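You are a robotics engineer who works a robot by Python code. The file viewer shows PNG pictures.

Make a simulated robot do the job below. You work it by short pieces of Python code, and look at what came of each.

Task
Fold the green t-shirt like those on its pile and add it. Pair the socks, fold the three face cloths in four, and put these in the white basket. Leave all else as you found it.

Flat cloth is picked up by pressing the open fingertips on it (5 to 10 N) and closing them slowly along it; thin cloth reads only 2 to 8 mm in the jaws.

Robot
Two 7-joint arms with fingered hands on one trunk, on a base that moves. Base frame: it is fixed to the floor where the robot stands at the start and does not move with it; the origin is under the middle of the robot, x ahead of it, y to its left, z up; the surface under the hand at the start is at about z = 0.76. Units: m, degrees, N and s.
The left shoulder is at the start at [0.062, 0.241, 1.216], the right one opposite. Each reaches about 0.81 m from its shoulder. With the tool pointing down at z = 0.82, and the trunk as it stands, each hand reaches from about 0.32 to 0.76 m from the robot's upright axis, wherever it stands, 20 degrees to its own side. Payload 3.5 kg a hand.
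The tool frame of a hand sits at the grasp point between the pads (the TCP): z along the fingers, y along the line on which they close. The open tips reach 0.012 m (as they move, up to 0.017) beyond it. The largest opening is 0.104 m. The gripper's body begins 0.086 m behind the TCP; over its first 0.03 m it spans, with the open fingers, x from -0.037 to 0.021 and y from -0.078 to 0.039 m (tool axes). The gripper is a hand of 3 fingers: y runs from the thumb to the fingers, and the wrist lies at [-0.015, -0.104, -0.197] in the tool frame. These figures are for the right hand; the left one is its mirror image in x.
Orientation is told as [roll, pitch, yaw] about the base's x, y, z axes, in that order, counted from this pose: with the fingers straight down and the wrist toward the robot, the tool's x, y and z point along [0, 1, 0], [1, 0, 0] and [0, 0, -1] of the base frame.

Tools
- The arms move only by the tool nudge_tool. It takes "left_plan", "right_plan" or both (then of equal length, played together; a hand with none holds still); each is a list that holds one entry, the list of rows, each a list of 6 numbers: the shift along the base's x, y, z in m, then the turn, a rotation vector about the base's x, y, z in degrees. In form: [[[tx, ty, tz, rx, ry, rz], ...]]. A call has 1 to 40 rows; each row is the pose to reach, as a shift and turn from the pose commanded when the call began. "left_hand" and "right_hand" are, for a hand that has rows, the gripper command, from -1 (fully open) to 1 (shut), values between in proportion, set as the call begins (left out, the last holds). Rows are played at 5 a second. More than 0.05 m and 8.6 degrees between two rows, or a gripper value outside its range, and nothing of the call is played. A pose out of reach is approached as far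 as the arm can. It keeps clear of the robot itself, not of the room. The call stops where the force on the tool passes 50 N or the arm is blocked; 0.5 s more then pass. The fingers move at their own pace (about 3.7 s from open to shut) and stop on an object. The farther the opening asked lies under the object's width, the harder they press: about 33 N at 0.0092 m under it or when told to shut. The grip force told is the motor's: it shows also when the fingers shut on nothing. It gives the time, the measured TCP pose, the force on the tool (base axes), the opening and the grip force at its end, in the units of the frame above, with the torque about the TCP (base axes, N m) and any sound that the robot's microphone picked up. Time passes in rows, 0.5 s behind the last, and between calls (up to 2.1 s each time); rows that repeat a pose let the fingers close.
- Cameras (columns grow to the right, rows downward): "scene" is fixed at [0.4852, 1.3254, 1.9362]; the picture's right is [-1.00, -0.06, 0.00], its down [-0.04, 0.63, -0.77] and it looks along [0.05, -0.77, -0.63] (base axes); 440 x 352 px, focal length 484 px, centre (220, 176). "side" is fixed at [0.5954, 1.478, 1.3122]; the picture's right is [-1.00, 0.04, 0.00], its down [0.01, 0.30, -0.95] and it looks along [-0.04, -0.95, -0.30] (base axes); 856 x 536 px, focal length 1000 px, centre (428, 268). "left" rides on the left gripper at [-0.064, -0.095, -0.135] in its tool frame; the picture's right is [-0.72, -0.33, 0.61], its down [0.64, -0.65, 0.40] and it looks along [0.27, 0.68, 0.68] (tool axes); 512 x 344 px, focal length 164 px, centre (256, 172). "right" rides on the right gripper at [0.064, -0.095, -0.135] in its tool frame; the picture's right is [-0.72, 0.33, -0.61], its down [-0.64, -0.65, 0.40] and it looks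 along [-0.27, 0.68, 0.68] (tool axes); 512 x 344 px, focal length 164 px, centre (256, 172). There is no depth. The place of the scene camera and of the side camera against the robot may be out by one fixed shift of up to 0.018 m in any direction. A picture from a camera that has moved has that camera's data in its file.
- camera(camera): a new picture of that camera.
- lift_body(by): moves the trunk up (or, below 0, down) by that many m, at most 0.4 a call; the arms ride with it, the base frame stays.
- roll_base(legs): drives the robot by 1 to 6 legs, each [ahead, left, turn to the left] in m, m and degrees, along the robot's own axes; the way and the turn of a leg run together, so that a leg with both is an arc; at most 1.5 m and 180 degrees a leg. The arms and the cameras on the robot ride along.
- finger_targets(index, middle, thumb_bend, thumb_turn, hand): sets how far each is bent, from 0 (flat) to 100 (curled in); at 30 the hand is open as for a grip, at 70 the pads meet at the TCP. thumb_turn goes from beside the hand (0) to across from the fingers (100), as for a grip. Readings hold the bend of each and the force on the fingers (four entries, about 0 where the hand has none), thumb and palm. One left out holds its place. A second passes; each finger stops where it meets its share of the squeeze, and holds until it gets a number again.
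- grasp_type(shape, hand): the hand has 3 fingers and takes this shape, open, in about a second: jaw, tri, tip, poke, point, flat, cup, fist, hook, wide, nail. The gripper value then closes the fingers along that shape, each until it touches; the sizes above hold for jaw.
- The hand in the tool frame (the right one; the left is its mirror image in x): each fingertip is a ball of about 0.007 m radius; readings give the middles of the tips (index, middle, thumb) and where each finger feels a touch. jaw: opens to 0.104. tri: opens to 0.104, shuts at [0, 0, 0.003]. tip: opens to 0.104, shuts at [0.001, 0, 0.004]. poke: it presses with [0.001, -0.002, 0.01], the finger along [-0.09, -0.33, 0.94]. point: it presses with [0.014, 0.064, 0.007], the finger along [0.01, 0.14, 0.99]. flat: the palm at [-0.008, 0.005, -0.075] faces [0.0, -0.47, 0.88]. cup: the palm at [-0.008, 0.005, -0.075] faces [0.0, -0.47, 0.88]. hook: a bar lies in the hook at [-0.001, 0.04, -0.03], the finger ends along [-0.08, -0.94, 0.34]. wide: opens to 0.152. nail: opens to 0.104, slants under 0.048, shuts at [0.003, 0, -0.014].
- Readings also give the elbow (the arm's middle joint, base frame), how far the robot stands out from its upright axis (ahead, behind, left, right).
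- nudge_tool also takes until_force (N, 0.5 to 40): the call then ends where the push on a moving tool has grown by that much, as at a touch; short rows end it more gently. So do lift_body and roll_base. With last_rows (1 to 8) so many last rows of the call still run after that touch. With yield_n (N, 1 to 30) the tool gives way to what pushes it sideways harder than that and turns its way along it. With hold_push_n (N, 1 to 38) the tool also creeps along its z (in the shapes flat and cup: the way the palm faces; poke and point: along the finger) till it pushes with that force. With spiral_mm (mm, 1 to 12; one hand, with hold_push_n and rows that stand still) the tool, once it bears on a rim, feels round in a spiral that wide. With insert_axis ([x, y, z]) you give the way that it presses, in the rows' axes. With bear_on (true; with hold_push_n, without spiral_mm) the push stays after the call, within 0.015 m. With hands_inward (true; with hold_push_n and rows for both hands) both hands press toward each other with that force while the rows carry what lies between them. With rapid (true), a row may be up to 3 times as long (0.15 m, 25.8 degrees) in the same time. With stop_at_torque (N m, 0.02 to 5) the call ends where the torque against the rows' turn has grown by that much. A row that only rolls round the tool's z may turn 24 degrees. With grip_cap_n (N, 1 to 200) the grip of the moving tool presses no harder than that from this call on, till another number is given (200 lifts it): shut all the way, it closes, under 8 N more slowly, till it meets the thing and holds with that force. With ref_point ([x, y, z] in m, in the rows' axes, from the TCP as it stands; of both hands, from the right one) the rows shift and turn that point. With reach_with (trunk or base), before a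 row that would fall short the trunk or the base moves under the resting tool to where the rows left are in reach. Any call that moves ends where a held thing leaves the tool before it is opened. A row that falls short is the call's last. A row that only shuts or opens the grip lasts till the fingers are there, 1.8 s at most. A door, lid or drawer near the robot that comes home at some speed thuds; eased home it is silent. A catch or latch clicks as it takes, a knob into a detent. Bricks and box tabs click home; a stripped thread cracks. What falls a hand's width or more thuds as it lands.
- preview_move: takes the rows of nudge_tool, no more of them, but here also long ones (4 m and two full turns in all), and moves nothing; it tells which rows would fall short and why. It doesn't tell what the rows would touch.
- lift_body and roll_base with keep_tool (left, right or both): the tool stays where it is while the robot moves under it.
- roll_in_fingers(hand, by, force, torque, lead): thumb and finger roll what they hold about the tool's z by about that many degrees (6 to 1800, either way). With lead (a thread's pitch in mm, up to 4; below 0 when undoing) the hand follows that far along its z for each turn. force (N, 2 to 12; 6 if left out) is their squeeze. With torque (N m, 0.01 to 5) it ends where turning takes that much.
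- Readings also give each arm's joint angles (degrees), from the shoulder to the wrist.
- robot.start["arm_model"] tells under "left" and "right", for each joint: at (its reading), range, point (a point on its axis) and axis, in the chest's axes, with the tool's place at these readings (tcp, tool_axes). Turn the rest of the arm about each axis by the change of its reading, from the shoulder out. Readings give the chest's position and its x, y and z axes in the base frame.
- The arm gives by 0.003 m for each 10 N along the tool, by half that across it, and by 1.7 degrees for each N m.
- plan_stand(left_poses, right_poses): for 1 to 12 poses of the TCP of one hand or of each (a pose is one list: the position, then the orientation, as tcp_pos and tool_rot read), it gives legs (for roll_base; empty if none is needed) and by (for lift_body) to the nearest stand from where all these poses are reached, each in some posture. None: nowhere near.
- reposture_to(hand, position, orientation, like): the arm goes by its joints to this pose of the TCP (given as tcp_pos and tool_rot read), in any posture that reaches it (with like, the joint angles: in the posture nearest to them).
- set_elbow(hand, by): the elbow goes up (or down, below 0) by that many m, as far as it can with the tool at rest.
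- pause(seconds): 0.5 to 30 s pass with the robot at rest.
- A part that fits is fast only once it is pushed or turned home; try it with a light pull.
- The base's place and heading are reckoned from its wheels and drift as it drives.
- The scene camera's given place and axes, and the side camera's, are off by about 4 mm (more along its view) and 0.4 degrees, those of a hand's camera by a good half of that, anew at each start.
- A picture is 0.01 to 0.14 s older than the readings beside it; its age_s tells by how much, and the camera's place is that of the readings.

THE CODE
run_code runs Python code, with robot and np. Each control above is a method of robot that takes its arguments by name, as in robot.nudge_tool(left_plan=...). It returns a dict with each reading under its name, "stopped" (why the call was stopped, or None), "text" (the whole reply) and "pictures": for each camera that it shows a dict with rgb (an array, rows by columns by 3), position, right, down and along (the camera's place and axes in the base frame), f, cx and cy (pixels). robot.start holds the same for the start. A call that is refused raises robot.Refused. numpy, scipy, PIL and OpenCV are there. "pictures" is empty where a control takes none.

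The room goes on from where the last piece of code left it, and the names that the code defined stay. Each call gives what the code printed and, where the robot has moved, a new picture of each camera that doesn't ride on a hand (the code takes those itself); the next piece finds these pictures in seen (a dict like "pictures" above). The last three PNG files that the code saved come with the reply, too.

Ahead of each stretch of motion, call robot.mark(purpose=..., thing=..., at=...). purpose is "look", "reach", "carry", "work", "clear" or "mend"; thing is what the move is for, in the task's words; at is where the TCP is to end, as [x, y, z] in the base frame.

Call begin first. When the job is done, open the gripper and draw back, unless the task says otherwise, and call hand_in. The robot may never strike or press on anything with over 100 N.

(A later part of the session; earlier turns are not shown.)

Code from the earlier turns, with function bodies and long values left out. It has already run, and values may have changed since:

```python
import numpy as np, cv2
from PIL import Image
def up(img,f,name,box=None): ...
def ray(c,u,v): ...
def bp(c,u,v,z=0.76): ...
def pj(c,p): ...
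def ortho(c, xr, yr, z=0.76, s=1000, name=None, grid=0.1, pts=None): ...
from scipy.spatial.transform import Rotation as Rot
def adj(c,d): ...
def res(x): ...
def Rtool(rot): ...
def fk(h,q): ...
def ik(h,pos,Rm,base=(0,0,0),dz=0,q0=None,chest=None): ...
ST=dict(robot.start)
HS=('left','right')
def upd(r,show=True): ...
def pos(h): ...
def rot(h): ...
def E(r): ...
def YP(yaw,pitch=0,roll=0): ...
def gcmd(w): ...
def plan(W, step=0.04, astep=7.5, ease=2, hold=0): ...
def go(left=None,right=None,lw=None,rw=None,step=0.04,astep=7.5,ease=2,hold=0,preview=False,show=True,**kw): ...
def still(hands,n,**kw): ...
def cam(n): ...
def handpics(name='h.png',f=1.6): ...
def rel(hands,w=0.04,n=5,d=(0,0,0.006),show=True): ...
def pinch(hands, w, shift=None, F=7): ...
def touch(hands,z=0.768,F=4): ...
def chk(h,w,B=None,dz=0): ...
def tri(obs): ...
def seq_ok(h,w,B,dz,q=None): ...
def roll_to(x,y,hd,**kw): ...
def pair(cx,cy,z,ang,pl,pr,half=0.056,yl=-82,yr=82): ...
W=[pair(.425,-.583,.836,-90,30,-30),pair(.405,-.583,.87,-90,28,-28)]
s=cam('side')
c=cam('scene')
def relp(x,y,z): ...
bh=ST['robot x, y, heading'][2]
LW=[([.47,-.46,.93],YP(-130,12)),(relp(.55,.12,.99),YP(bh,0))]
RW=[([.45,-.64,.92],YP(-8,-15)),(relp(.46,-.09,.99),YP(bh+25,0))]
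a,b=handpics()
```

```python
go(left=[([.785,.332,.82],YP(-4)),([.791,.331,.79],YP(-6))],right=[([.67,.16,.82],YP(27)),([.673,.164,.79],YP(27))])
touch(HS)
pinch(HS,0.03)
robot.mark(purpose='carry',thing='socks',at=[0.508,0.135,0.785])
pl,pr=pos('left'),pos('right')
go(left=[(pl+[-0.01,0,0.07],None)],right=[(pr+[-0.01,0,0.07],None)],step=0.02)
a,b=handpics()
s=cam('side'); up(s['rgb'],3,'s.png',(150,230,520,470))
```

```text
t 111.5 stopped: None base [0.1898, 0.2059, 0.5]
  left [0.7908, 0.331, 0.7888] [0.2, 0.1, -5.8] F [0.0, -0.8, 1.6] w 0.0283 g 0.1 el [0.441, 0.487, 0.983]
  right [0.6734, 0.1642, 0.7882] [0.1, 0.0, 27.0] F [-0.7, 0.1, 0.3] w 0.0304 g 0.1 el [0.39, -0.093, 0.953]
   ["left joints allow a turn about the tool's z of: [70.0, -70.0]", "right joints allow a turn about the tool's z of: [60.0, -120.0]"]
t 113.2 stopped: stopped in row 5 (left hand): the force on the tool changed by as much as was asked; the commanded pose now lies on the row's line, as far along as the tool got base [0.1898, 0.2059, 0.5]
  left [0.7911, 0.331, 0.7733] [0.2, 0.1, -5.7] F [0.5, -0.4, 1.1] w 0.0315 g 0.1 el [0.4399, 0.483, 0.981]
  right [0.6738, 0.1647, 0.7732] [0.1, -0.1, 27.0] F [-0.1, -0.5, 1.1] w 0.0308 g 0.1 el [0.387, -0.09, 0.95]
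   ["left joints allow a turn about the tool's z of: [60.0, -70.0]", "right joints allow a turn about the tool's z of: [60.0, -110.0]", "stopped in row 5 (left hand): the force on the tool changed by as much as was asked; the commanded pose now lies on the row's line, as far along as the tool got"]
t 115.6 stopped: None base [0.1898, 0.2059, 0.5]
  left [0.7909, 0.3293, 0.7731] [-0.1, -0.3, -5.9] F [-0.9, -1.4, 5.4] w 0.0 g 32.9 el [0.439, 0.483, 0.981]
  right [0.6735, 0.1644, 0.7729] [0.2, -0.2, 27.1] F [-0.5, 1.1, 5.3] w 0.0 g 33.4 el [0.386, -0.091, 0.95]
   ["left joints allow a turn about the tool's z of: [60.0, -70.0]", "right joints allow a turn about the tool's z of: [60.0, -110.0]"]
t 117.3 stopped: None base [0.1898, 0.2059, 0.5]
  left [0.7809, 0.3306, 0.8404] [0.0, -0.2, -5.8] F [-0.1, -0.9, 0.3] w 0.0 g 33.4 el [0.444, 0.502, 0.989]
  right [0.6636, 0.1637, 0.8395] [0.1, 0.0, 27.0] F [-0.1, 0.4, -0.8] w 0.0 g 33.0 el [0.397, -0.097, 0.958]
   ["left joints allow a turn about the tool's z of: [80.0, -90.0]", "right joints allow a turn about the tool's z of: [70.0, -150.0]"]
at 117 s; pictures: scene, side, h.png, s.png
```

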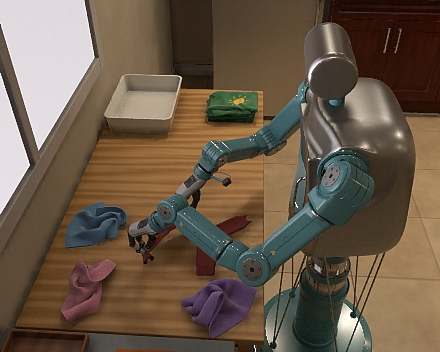

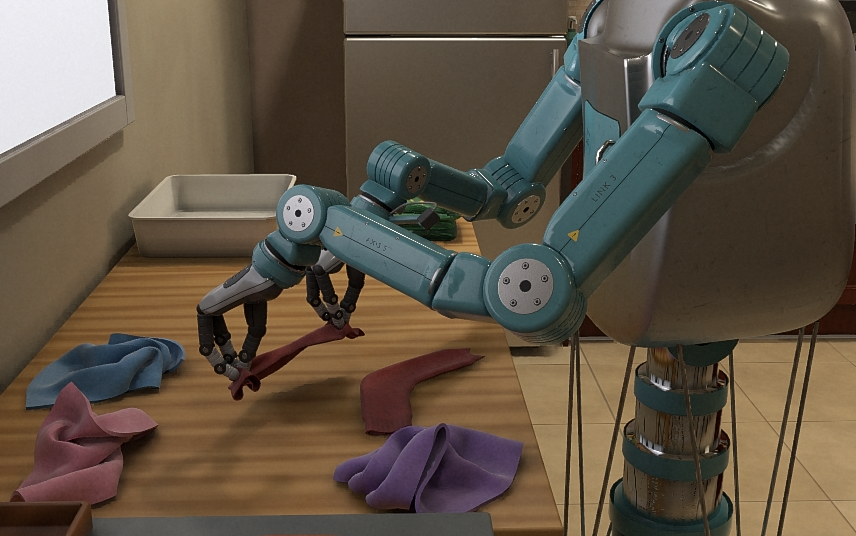

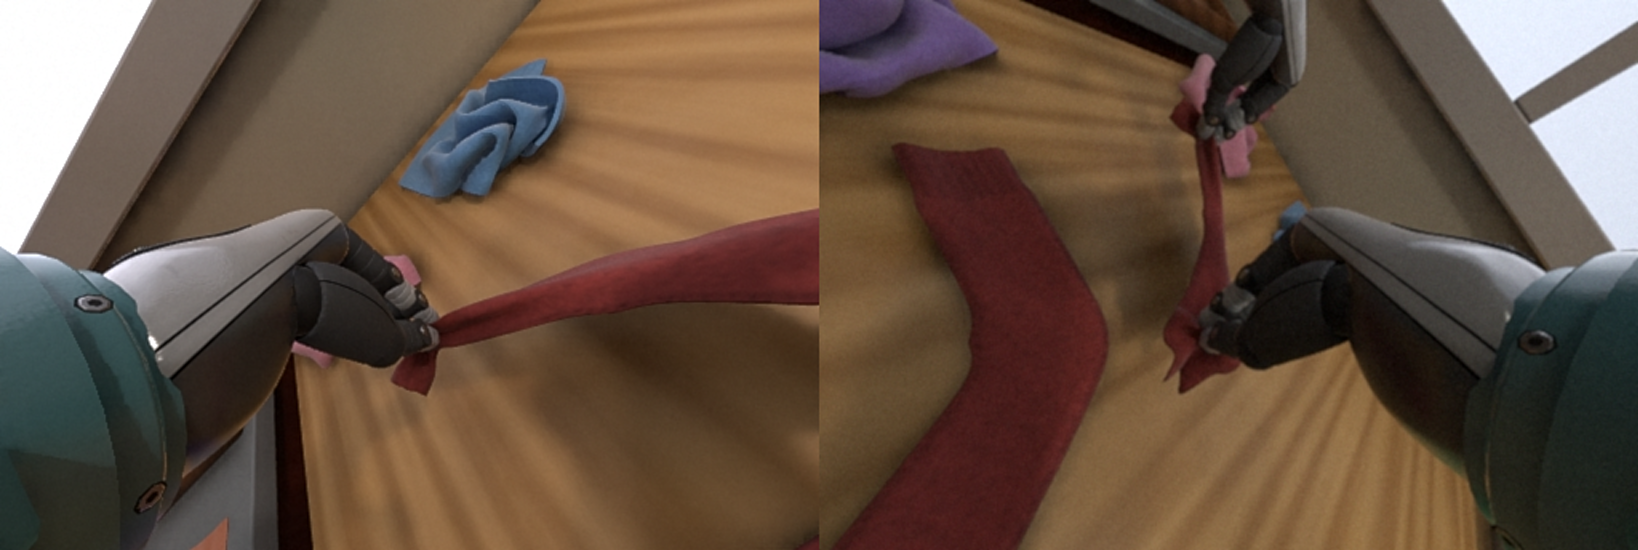

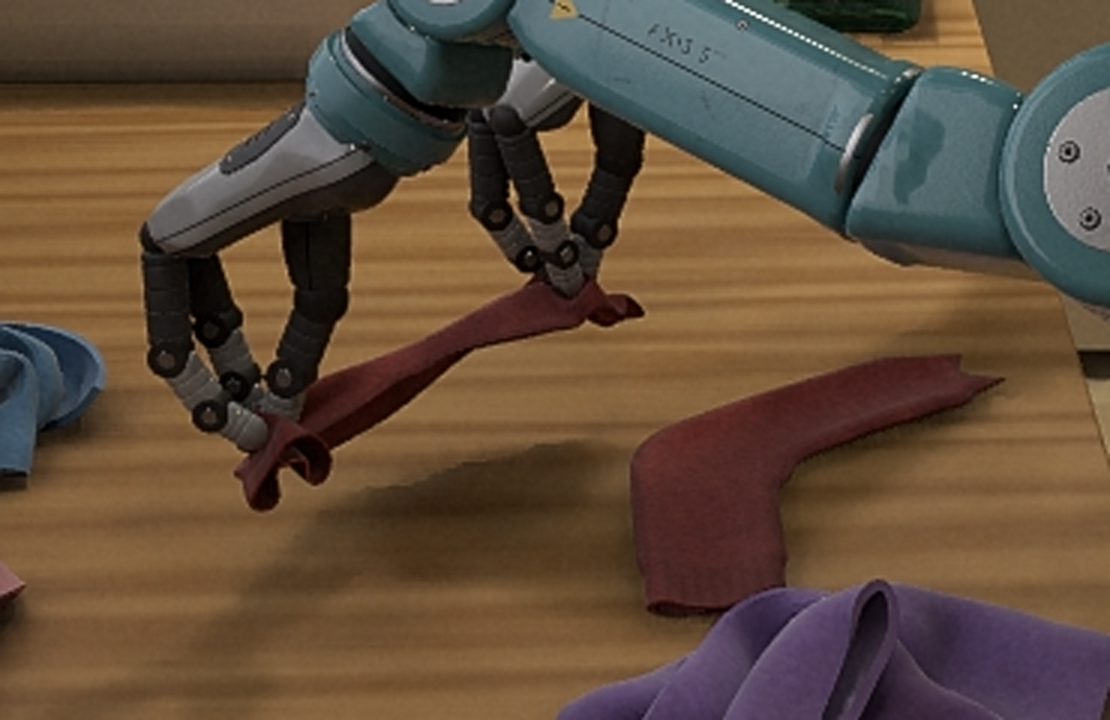

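```python
LW=[([.65,.324,.835],YP(0)),([.603,.320,.805],YP(4)),([.594,.320,.786],YP(4))]
RW=[([.56,.15,.835],YP(34)),([.522,.140,.805],YP(37)),([.513,.139,.786],YP(37))]
go(left=LW,right=RW,step=0.025,preview=True)
go(left=LW,right=RW,step=0.025)
a,b=handpics()
s=cam('side'); up(s['rgb'],4,'s.png',(300,270,540,470))
ortho(b,(0.40,0.70),(0.05,0.45),z=0.775,s=2000,name='o2.png',grid=0.05)
```

```text
10 rows every row is in reach
left fingertips at the last pose, as now bent (base frame): [[0.598, 0.314, 0.782], [0.594, 0.331, 0.782], [0.586, 0.321, 0.783]]
right fingertips at the last pose, as now bent (base frame): [[0.509, 0.145, 0.782], [0.519, 0.13, 0.782], [0.506, 0.133, 0.783]]
t 119.8 stopped: None base [0.1898, 0.2059, 0.5]
  left [0.5937, 0.3194, 0.7854] [-0.2, 0.3, 3.8] F [0.3, -1.2, 1.1] w 0.0 g 33.1 el [0.305, 0.532, 0.929]
  right [0.5123, 0.1392, 0.7866] [-0.1, 0.0, 36.9] F [-0.3, 0.3, 0.5] w 0.0 g 33.0 el [0.286, -0.168, 0.948]
   ["left joints allow a turn about the tool's z of: [250.0, -50.0]", "right joints allow a turn about the tool's z of: [60.0, -210.0]"]
at 120 s; pictures: scene, side, h.png, s.png, o2.png
```

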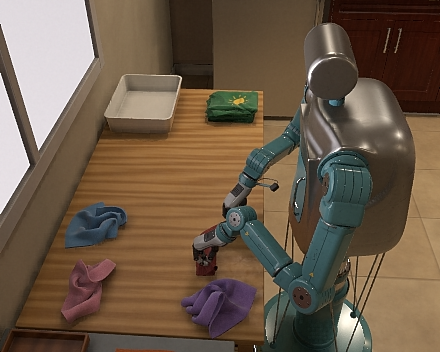

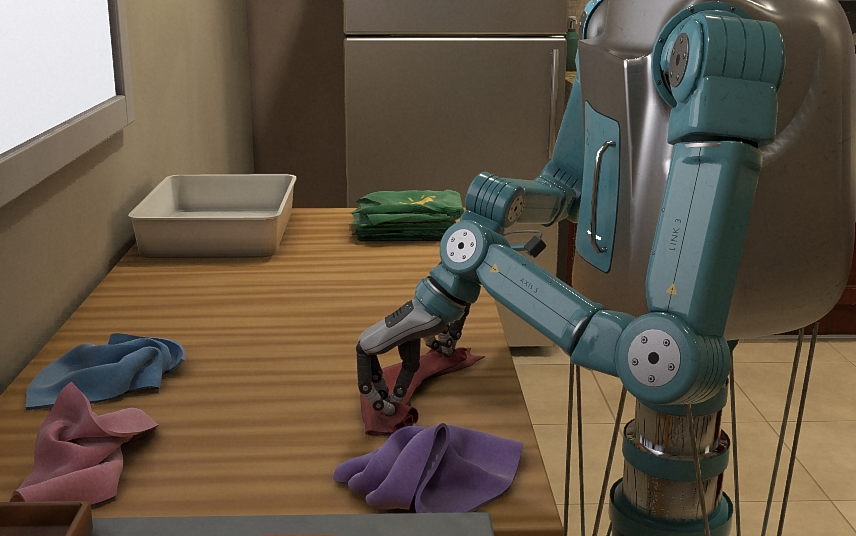

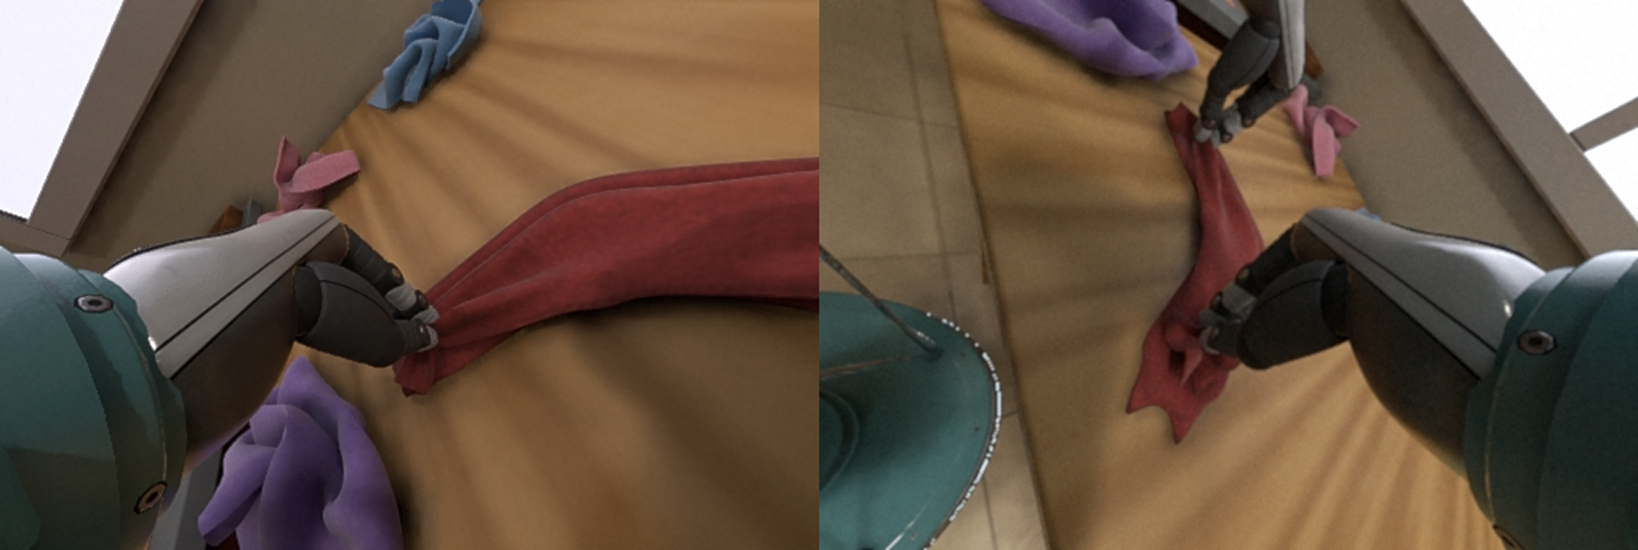

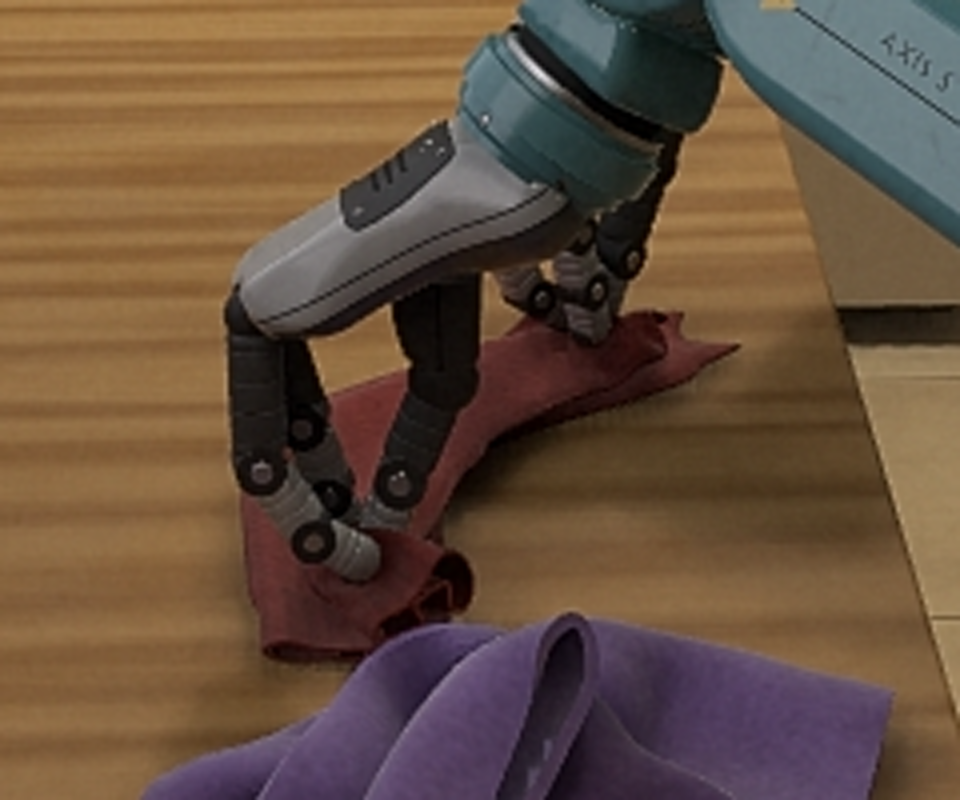

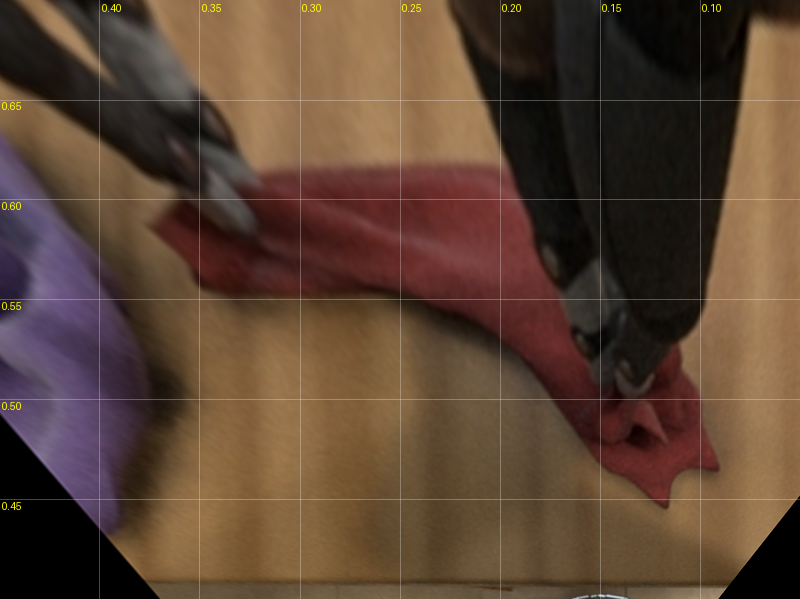

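```python
robot.mark(purpose='clear',thing='socks',at=[0.58,0.12,0.88])
rel(HS,0.04,6,d=(0.004,0,0.003))
go(left=[([.60,.32,.83],None),([.65,.35,.90],YP(4))],right=[([.52,.138,.83],None),([.60,.11,.88],YP(25))],step=0.03)
a,b=handpics()
s=cam('side'); c=cam('scene'); up(s['rgb'],4,'s.png',(300,270,540,470))
ortho(b,(0.40,0.70),(0.05,0.45),z=0.772,s=2000,name='o2.png',grid=0.05)
```

```text
t 122.5 stopped: None base [0.1898, 0.2059, 0.5]
  left [0.5984, 0.3203, 0.7882] [-0.1, 0.3, 3.8] F [-0.4, -0.8, 0.4] w 0.0416 g 0.0 el [0.309, 0.531, 0.929]
  right [0.517, 0.1393, 0.7892] [-0.1, 0.0, 37.0] F [-0.5, -0.4, 0.2] w 0.0416 g 0.1 el [0.29, -0.167, 0.948]
   ["left joints allow a turn about the tool's z of: [250.0, -50.0]", "right joints allow a turn about the tool's z of: [60.0, -210.0]"]
t 124.4 stopped: None base [0.1898, 0.2059, 0.5]
  left [0.6495, 0.3497, 0.9004] [0.3, -0.2, 3.8] F [0.1, -0.4, 0.1] w 0.0416 g 0.0 el [0.378, 0.529, 0.952]
  right [0.5993, 0.1098, 0.8801] [0.3, 0.2, 25.1] F [-0.7, 0.1, -0.2] w 0.0416 g 0.1 el [0.36, -0.152, 0.96]
   ["left joints allow a turn about the tool's z of: [240.0, -40.0]", "right joints allow a turn about the tool's z of: [60.0, -230.0]"]
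at 124 s; pictures: scene, side, h.png, s.png, o2.png
```

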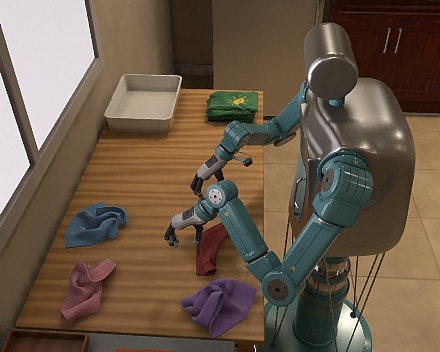

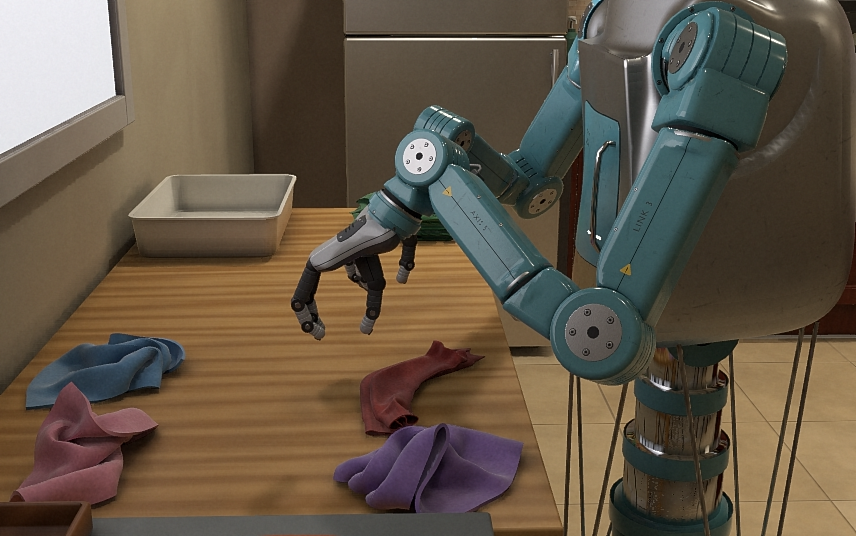

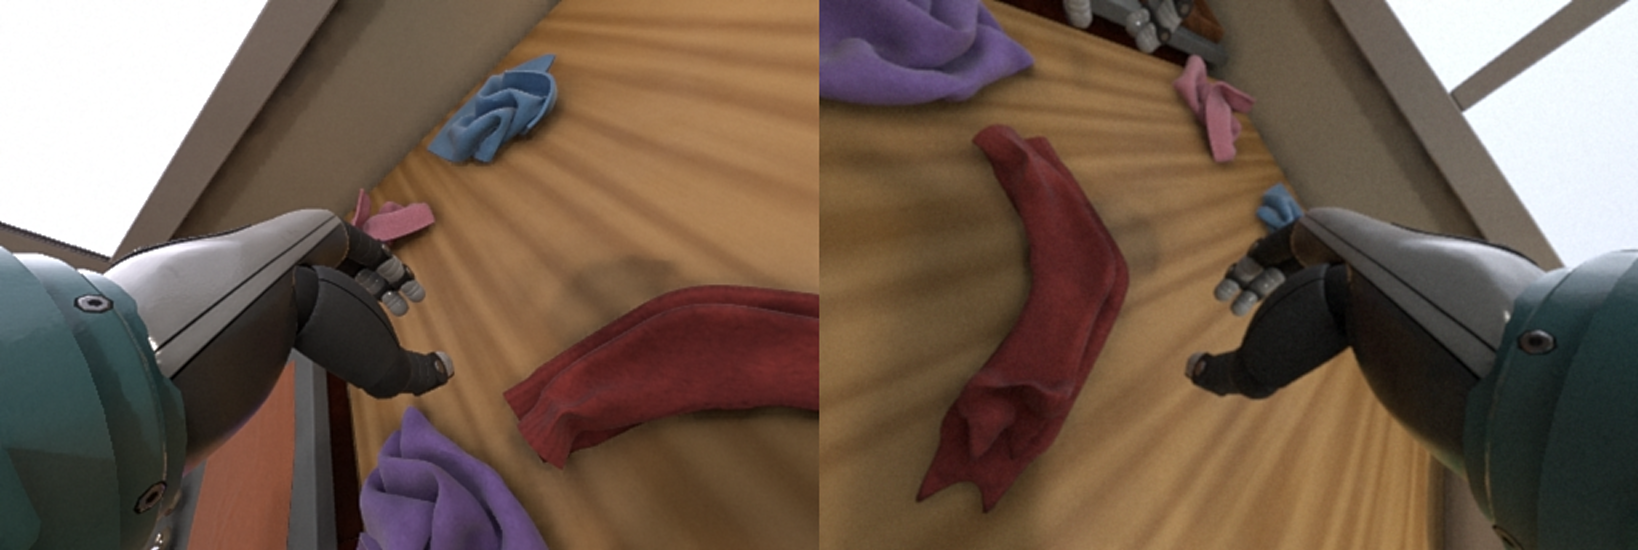

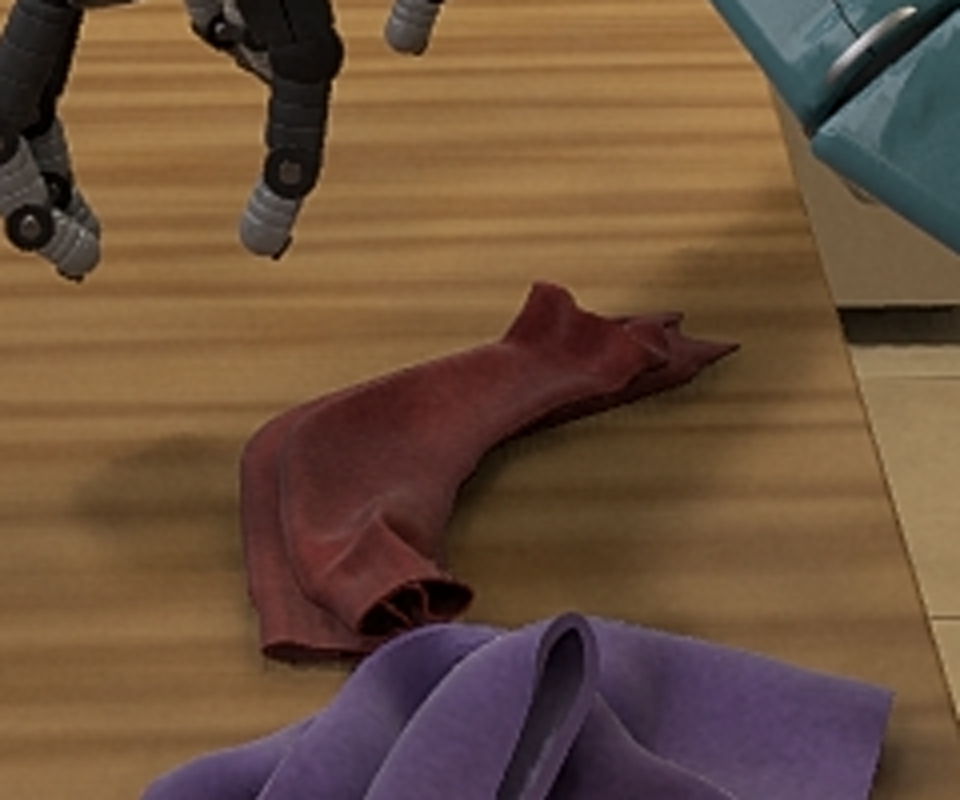

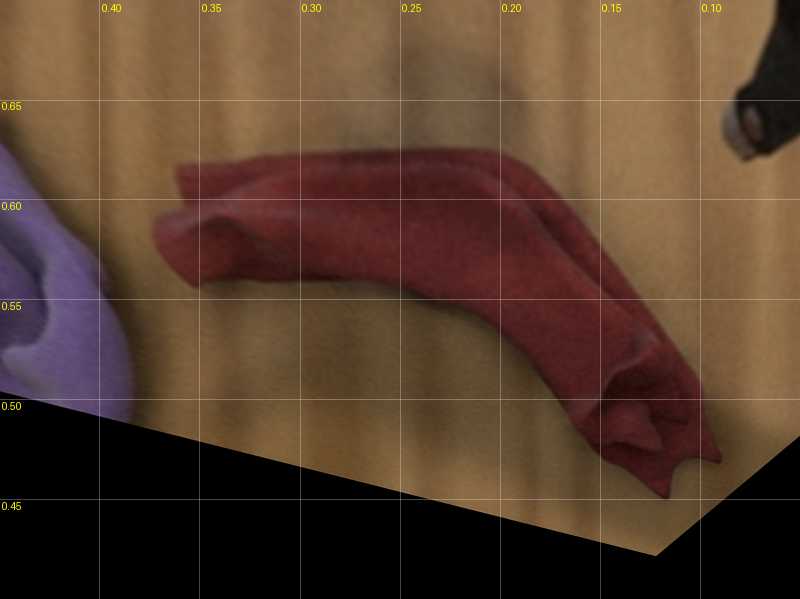

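```python
def mont(ims,name,H=700):
    o=[cv2.resize(i,(int(i.shape[1]*H/i.shape[0]),H),interpolation=cv2.INTER_CUBIC) for i in ims]
    Image.fromarray(np.concatenate(o,1)).save(name)
def crop(c_,box): return c_['rgb'][box[1]:box[3],box[0]:box[2]]
mont([crop(c,(172,268,266,346)),crop(s,(325,405,535,525))],'p.png',600)
mont([crop(c,(55,192,135,258)),crop(s,(15,320,195,420)),crop(a,(255,20,365,115))],'b.png',480)
mont([crop(c,(52,252,125,330)),crop(s,(0,372,170,512)),crop(b,(210,25,290,110))],'k.png',560)
```

```text
at 124 s; pictures: p.png, b.png, k.png
```

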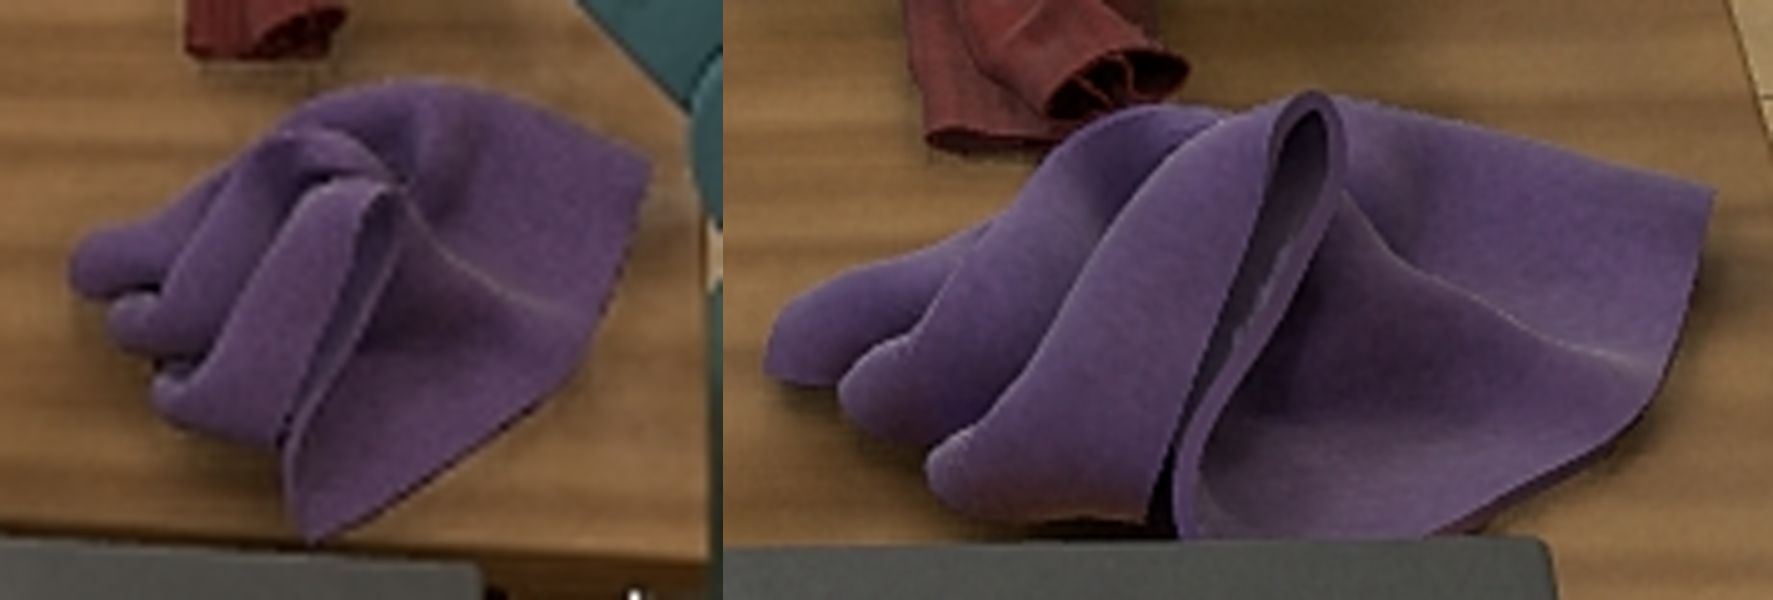

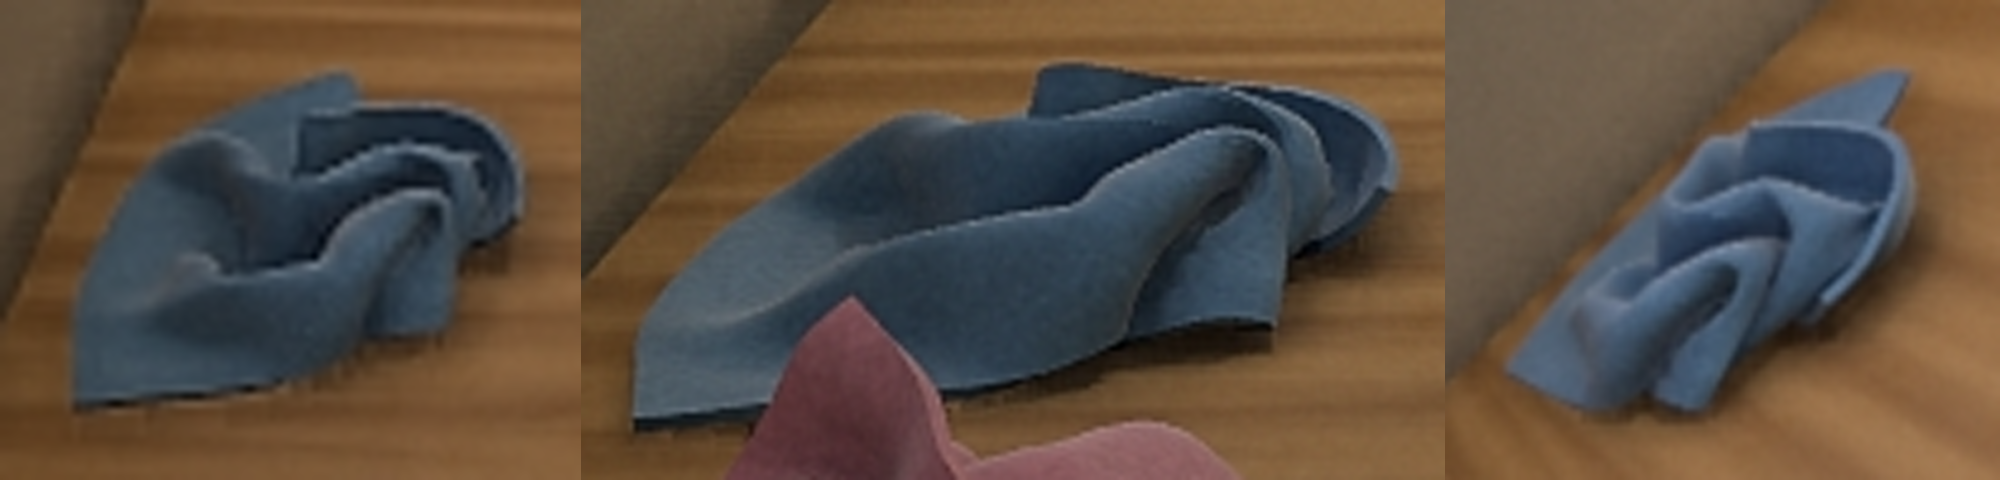

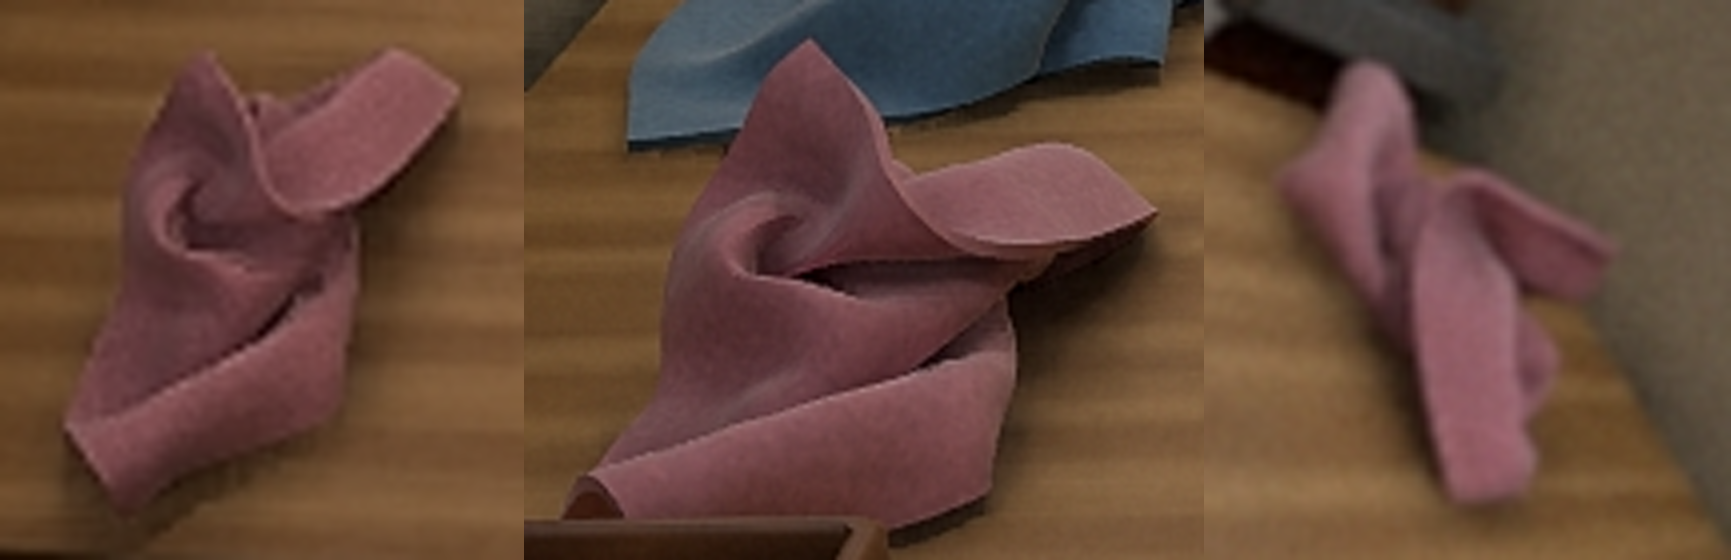

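```python
def mm(box,H,off,p): 
    k=H/(box[3]-box[1]); return np.array([box[0]+(p[0]-off)/k,box[1]+p[1]/k])
bs,bd,bl=(55,192,135,258),(15,320,195,420),(255,20,365,115)
for n,ps,pd,pl_ in[('C1',(75,403),(636,420),(1506,368)),('C3',(447,332),(1275,318),(1708,405)),('C2',(350,72),None,(1910,72)),('C4',(303,113),(1045,66),(1752,125)),('X',(520,222),(1390,190),(1825,303)),('top',(440,195),(1262,132),(1778,243)),('e',(375,333),(1140,335),(1657,393))]:
    o=[(c,mm(bs,480,0,ps)),(a,mm(bl,480,1445,pl_))]+([(s,mm(bd,480,581,pd))] if pd else [])
    print(n,tri(o))
ortho(a,(0.8,1.12),(0.0,0.35),z=0.775,s=2500,name='o1.png',grid=0.05)
ortho(c,(0.8,1.12),(0.0,0.35),z=0.775,s=2500,name='o2.png',grid=0.05)
```

```text
C1 (array([1.0618, 0.2708, 0.7656]), [np.float64(0.9), np.float64(1.1), np.float64(0.6)])
C3 (array([0.9044, 0.2144, 0.7644]), [np.float64(1.6), np.float64(1.4), np.float64(2.0)])
C2 (array([0.9921, 0.0467, 0.7651]), [np.float64(0.7), np.float64(1.4)])
C4 (array([0.9883, 0.12  , 0.8065]), [np.float64(1.0), np.float64(1.0), np.float64(1.2)])
X (array([0.8805, 0.1606, 0.7818]), [np.float64(1.3), np.float64(1.8), np.float64(0.9)])
top (array([0.9165, 0.1565, 0.7965]), [np.float64(1.9), np.float64(2.0), np.float64(2.5)])
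e (array([0.9376, 0.2234, 0.7661]), [np.float64(0.6), np.float64(0.5), np.float64(0.8)])
at 124 s; pictures: o1.png, o2.png
```

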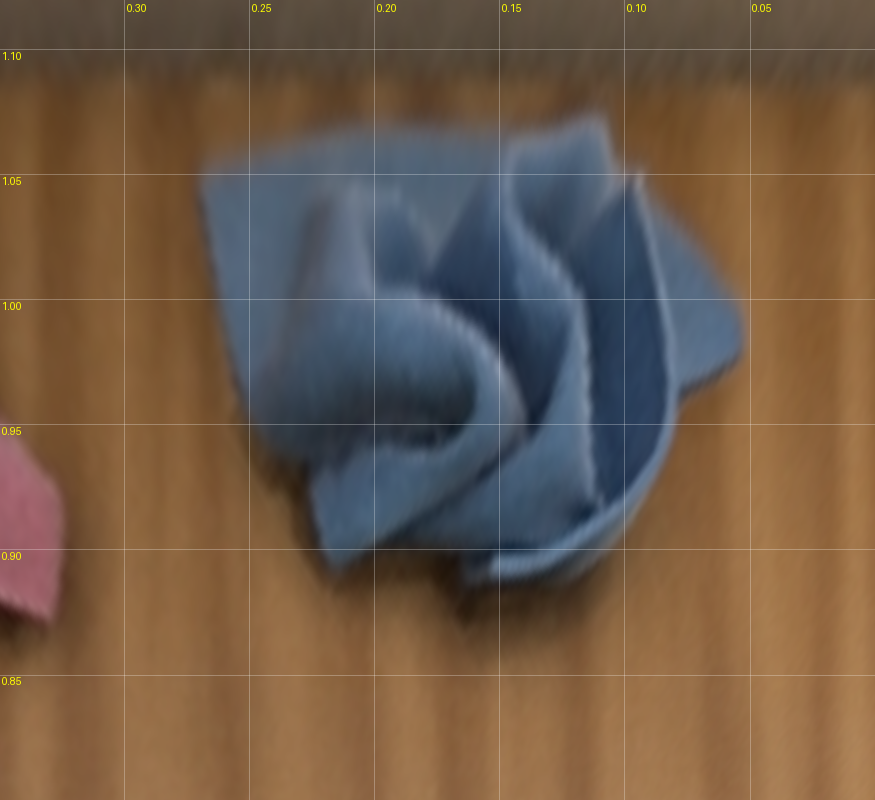

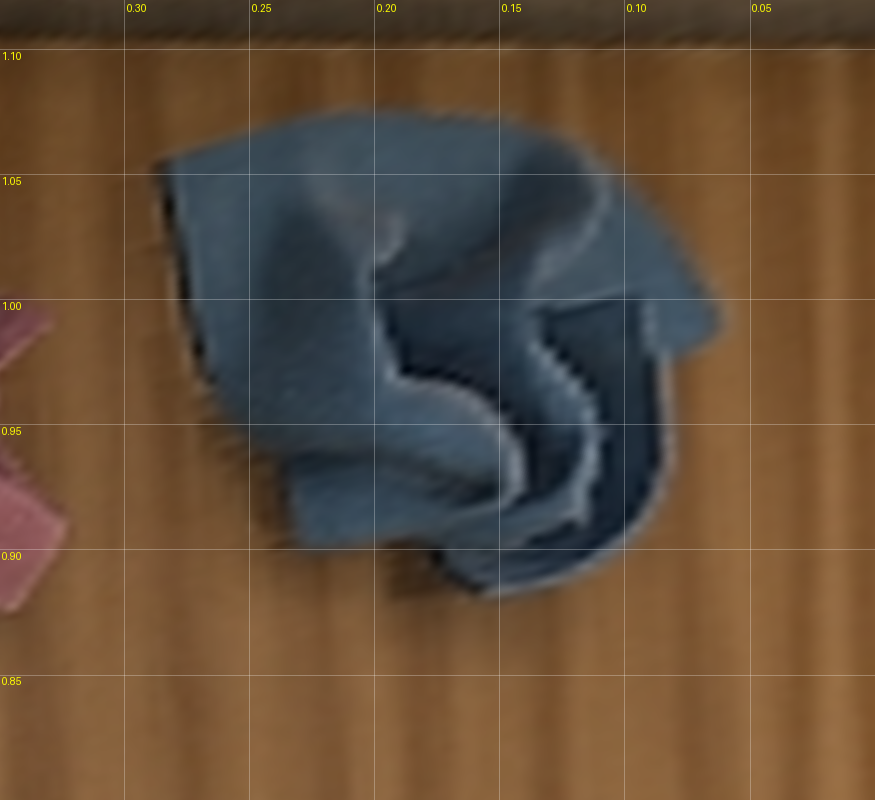

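```python
robot.mark(purpose='reach',thing='blue face cloth',at=[0.883,0.148,0.78])
roll_to(0.228,0.25,0)
RW=[([.80,.145,.865],YP(10,-5)),([.865,.145,.835],YP(5,-5))]
go(right=RW,preview=True)
go(right=RW,rw=0.03)
a,b=handpics()
up(b['rgb'],5,'r.png',(130,90,340,290))
```

```text
t 125.8 stopped: None base [0.2269, 0.2523, -0.1]
  left [0.6892, 0.3883, 0.9005] [0.3, -0.3, 3.3] F [1.2, 0.2, 0.3] w 0.0416 g 0.0 el [0.419, 0.57, 0.952]
  right [0.6369, 0.1486, 0.8801] [0.3, 0.1, 24.6] F [-0.5, 0.6, -0.2] w 0.0416 g 0.0 el [0.396, -0.111, 0.96]
8 rows every row is in reach
right fingertips at the last pose, as now bent (base frame): [[0.893, 0.154, 0.833], [0.893, 0.137, 0.833], [0.838, 0.143, 0.83]]
t 127.8 stopped: None base [0.2271, 0.2525, -0.1]
  left [0.6896, 0.3888, 0.9004] [0.3, -0.3, 3.4] F [1.1, 0.2, 0.5] w 0.0416 g 0.0 el [0.419, 0.571, 0.952]
  right [0.8655, 0.1458, 0.8349] [0.2, -4.9, 5.0] F [-2.1, -0.6, 0.2] w 0.0283 g 0.2 el [0.501, -0.012, 0.999]
   ["right joints allow a turn about the tool's z of: [70.0, -70.0]"]
at 128 s; pictures: scene, side, h.png, r.png
```

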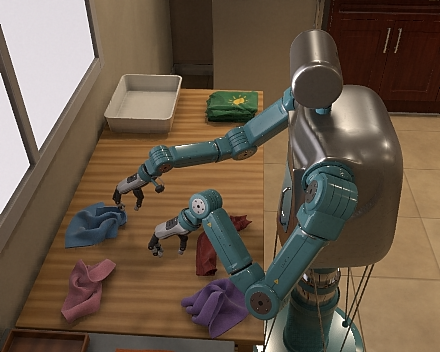

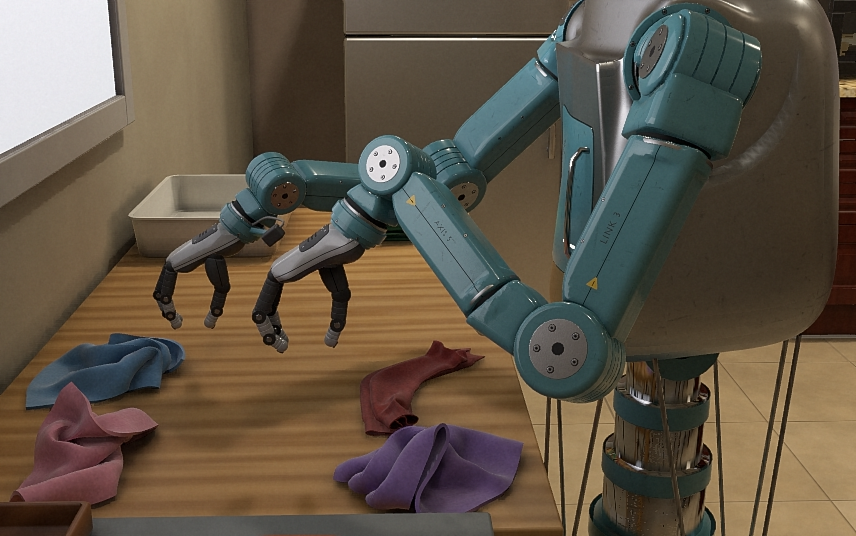

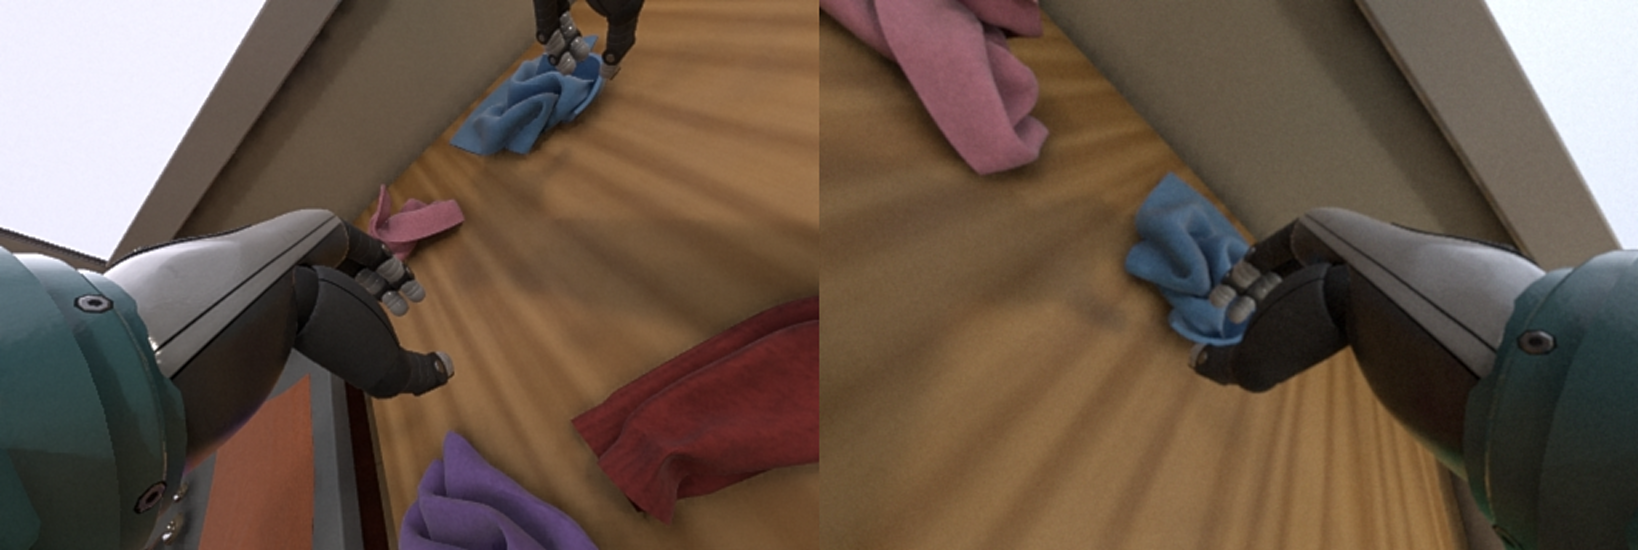

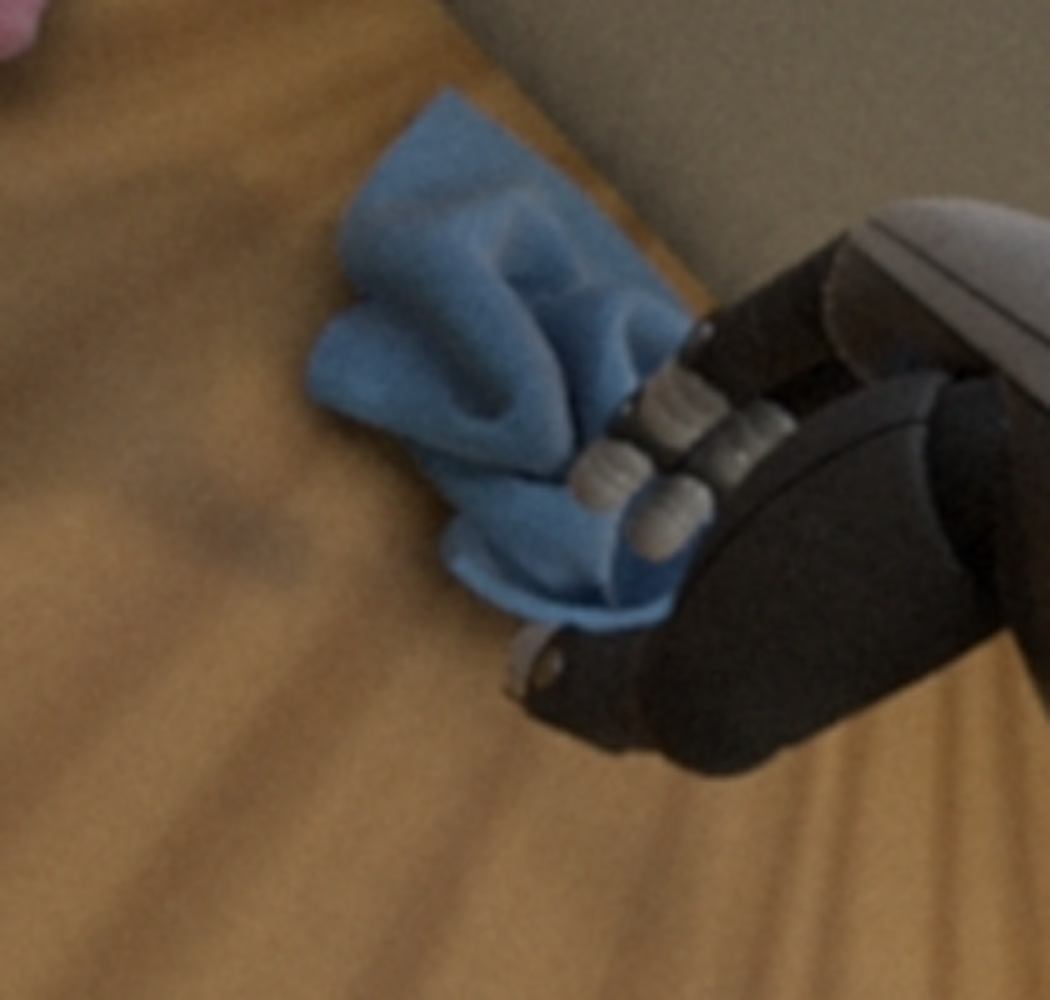

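```python
print(tri([(b,(219,202)),(s,mm(bd,480,581,(1390,190))),(c,mm(bs,480,0,(520,222)))]))
go(right=[([.876,.146,.80],YP(8,-2)),([.878,.146,.777],YP(8,-2))],step=0.02)
b=cam('right'); i1=crop(b,(170,130,300,270))
rows=[[0.005*min(1,(i+1)/5),0,-0.002*min(1,(i+1)/5),0,0,0] for i in range(7)]
upd(robot.nudge_tool(right_plan=[rows],right_hand=1))
b=cam('right'); s=cam('side'); mont([i1,crop(b,(170,130,300,270)),crop(s,(90,290,230,400))],'m.png',600)
```

```text
(array([0.8788, 0.1648, 0.7829]), [np.float64(1.0), np.float64(1.3), np.float64(0.6)])
t 129.3 stopped: None base [0.227, 0.2525, -0.1]
  left [0.6893, 0.3888, 0.9006] [0.3, -0.3, 3.3] F [0.9, 0.2, 0.5] w 0.0416 g 0.0 el [0.419, 0.571, 0.952]
  right [0.8785, 0.1464, 0.7796] [-0.2, -2.4, 7.9] F [-1.2, -0.6, 5.0] w 0.0283 g 0.0 el [0.514, 0.009, 1.011]
   ["right joints allow a turn about the tool's z of: [50.0, -40.0]"]
t 131.2 stopped: None base [0.2271, 0.2525, -0.1]
  left [0.6894, 0.3888, 0.9004] [0.3, -0.3, 3.3] F [0.9, 0.5, 0.5] w 0.0416 g 0.0 el [0.419, 0.571, 0.952]
  right [0.8829, 0.1454, 0.7759] [-0.2, -2.0, 7.9] F [-1.4, -0.2, 2.4] w 0.0 g 33.4 el [0.518, 0.014, 1.016]
   ["right joints allow a turn about the tool's z of: [40.0, -30.0]"]
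at 131 s; pictures: scene, side, m.png
```

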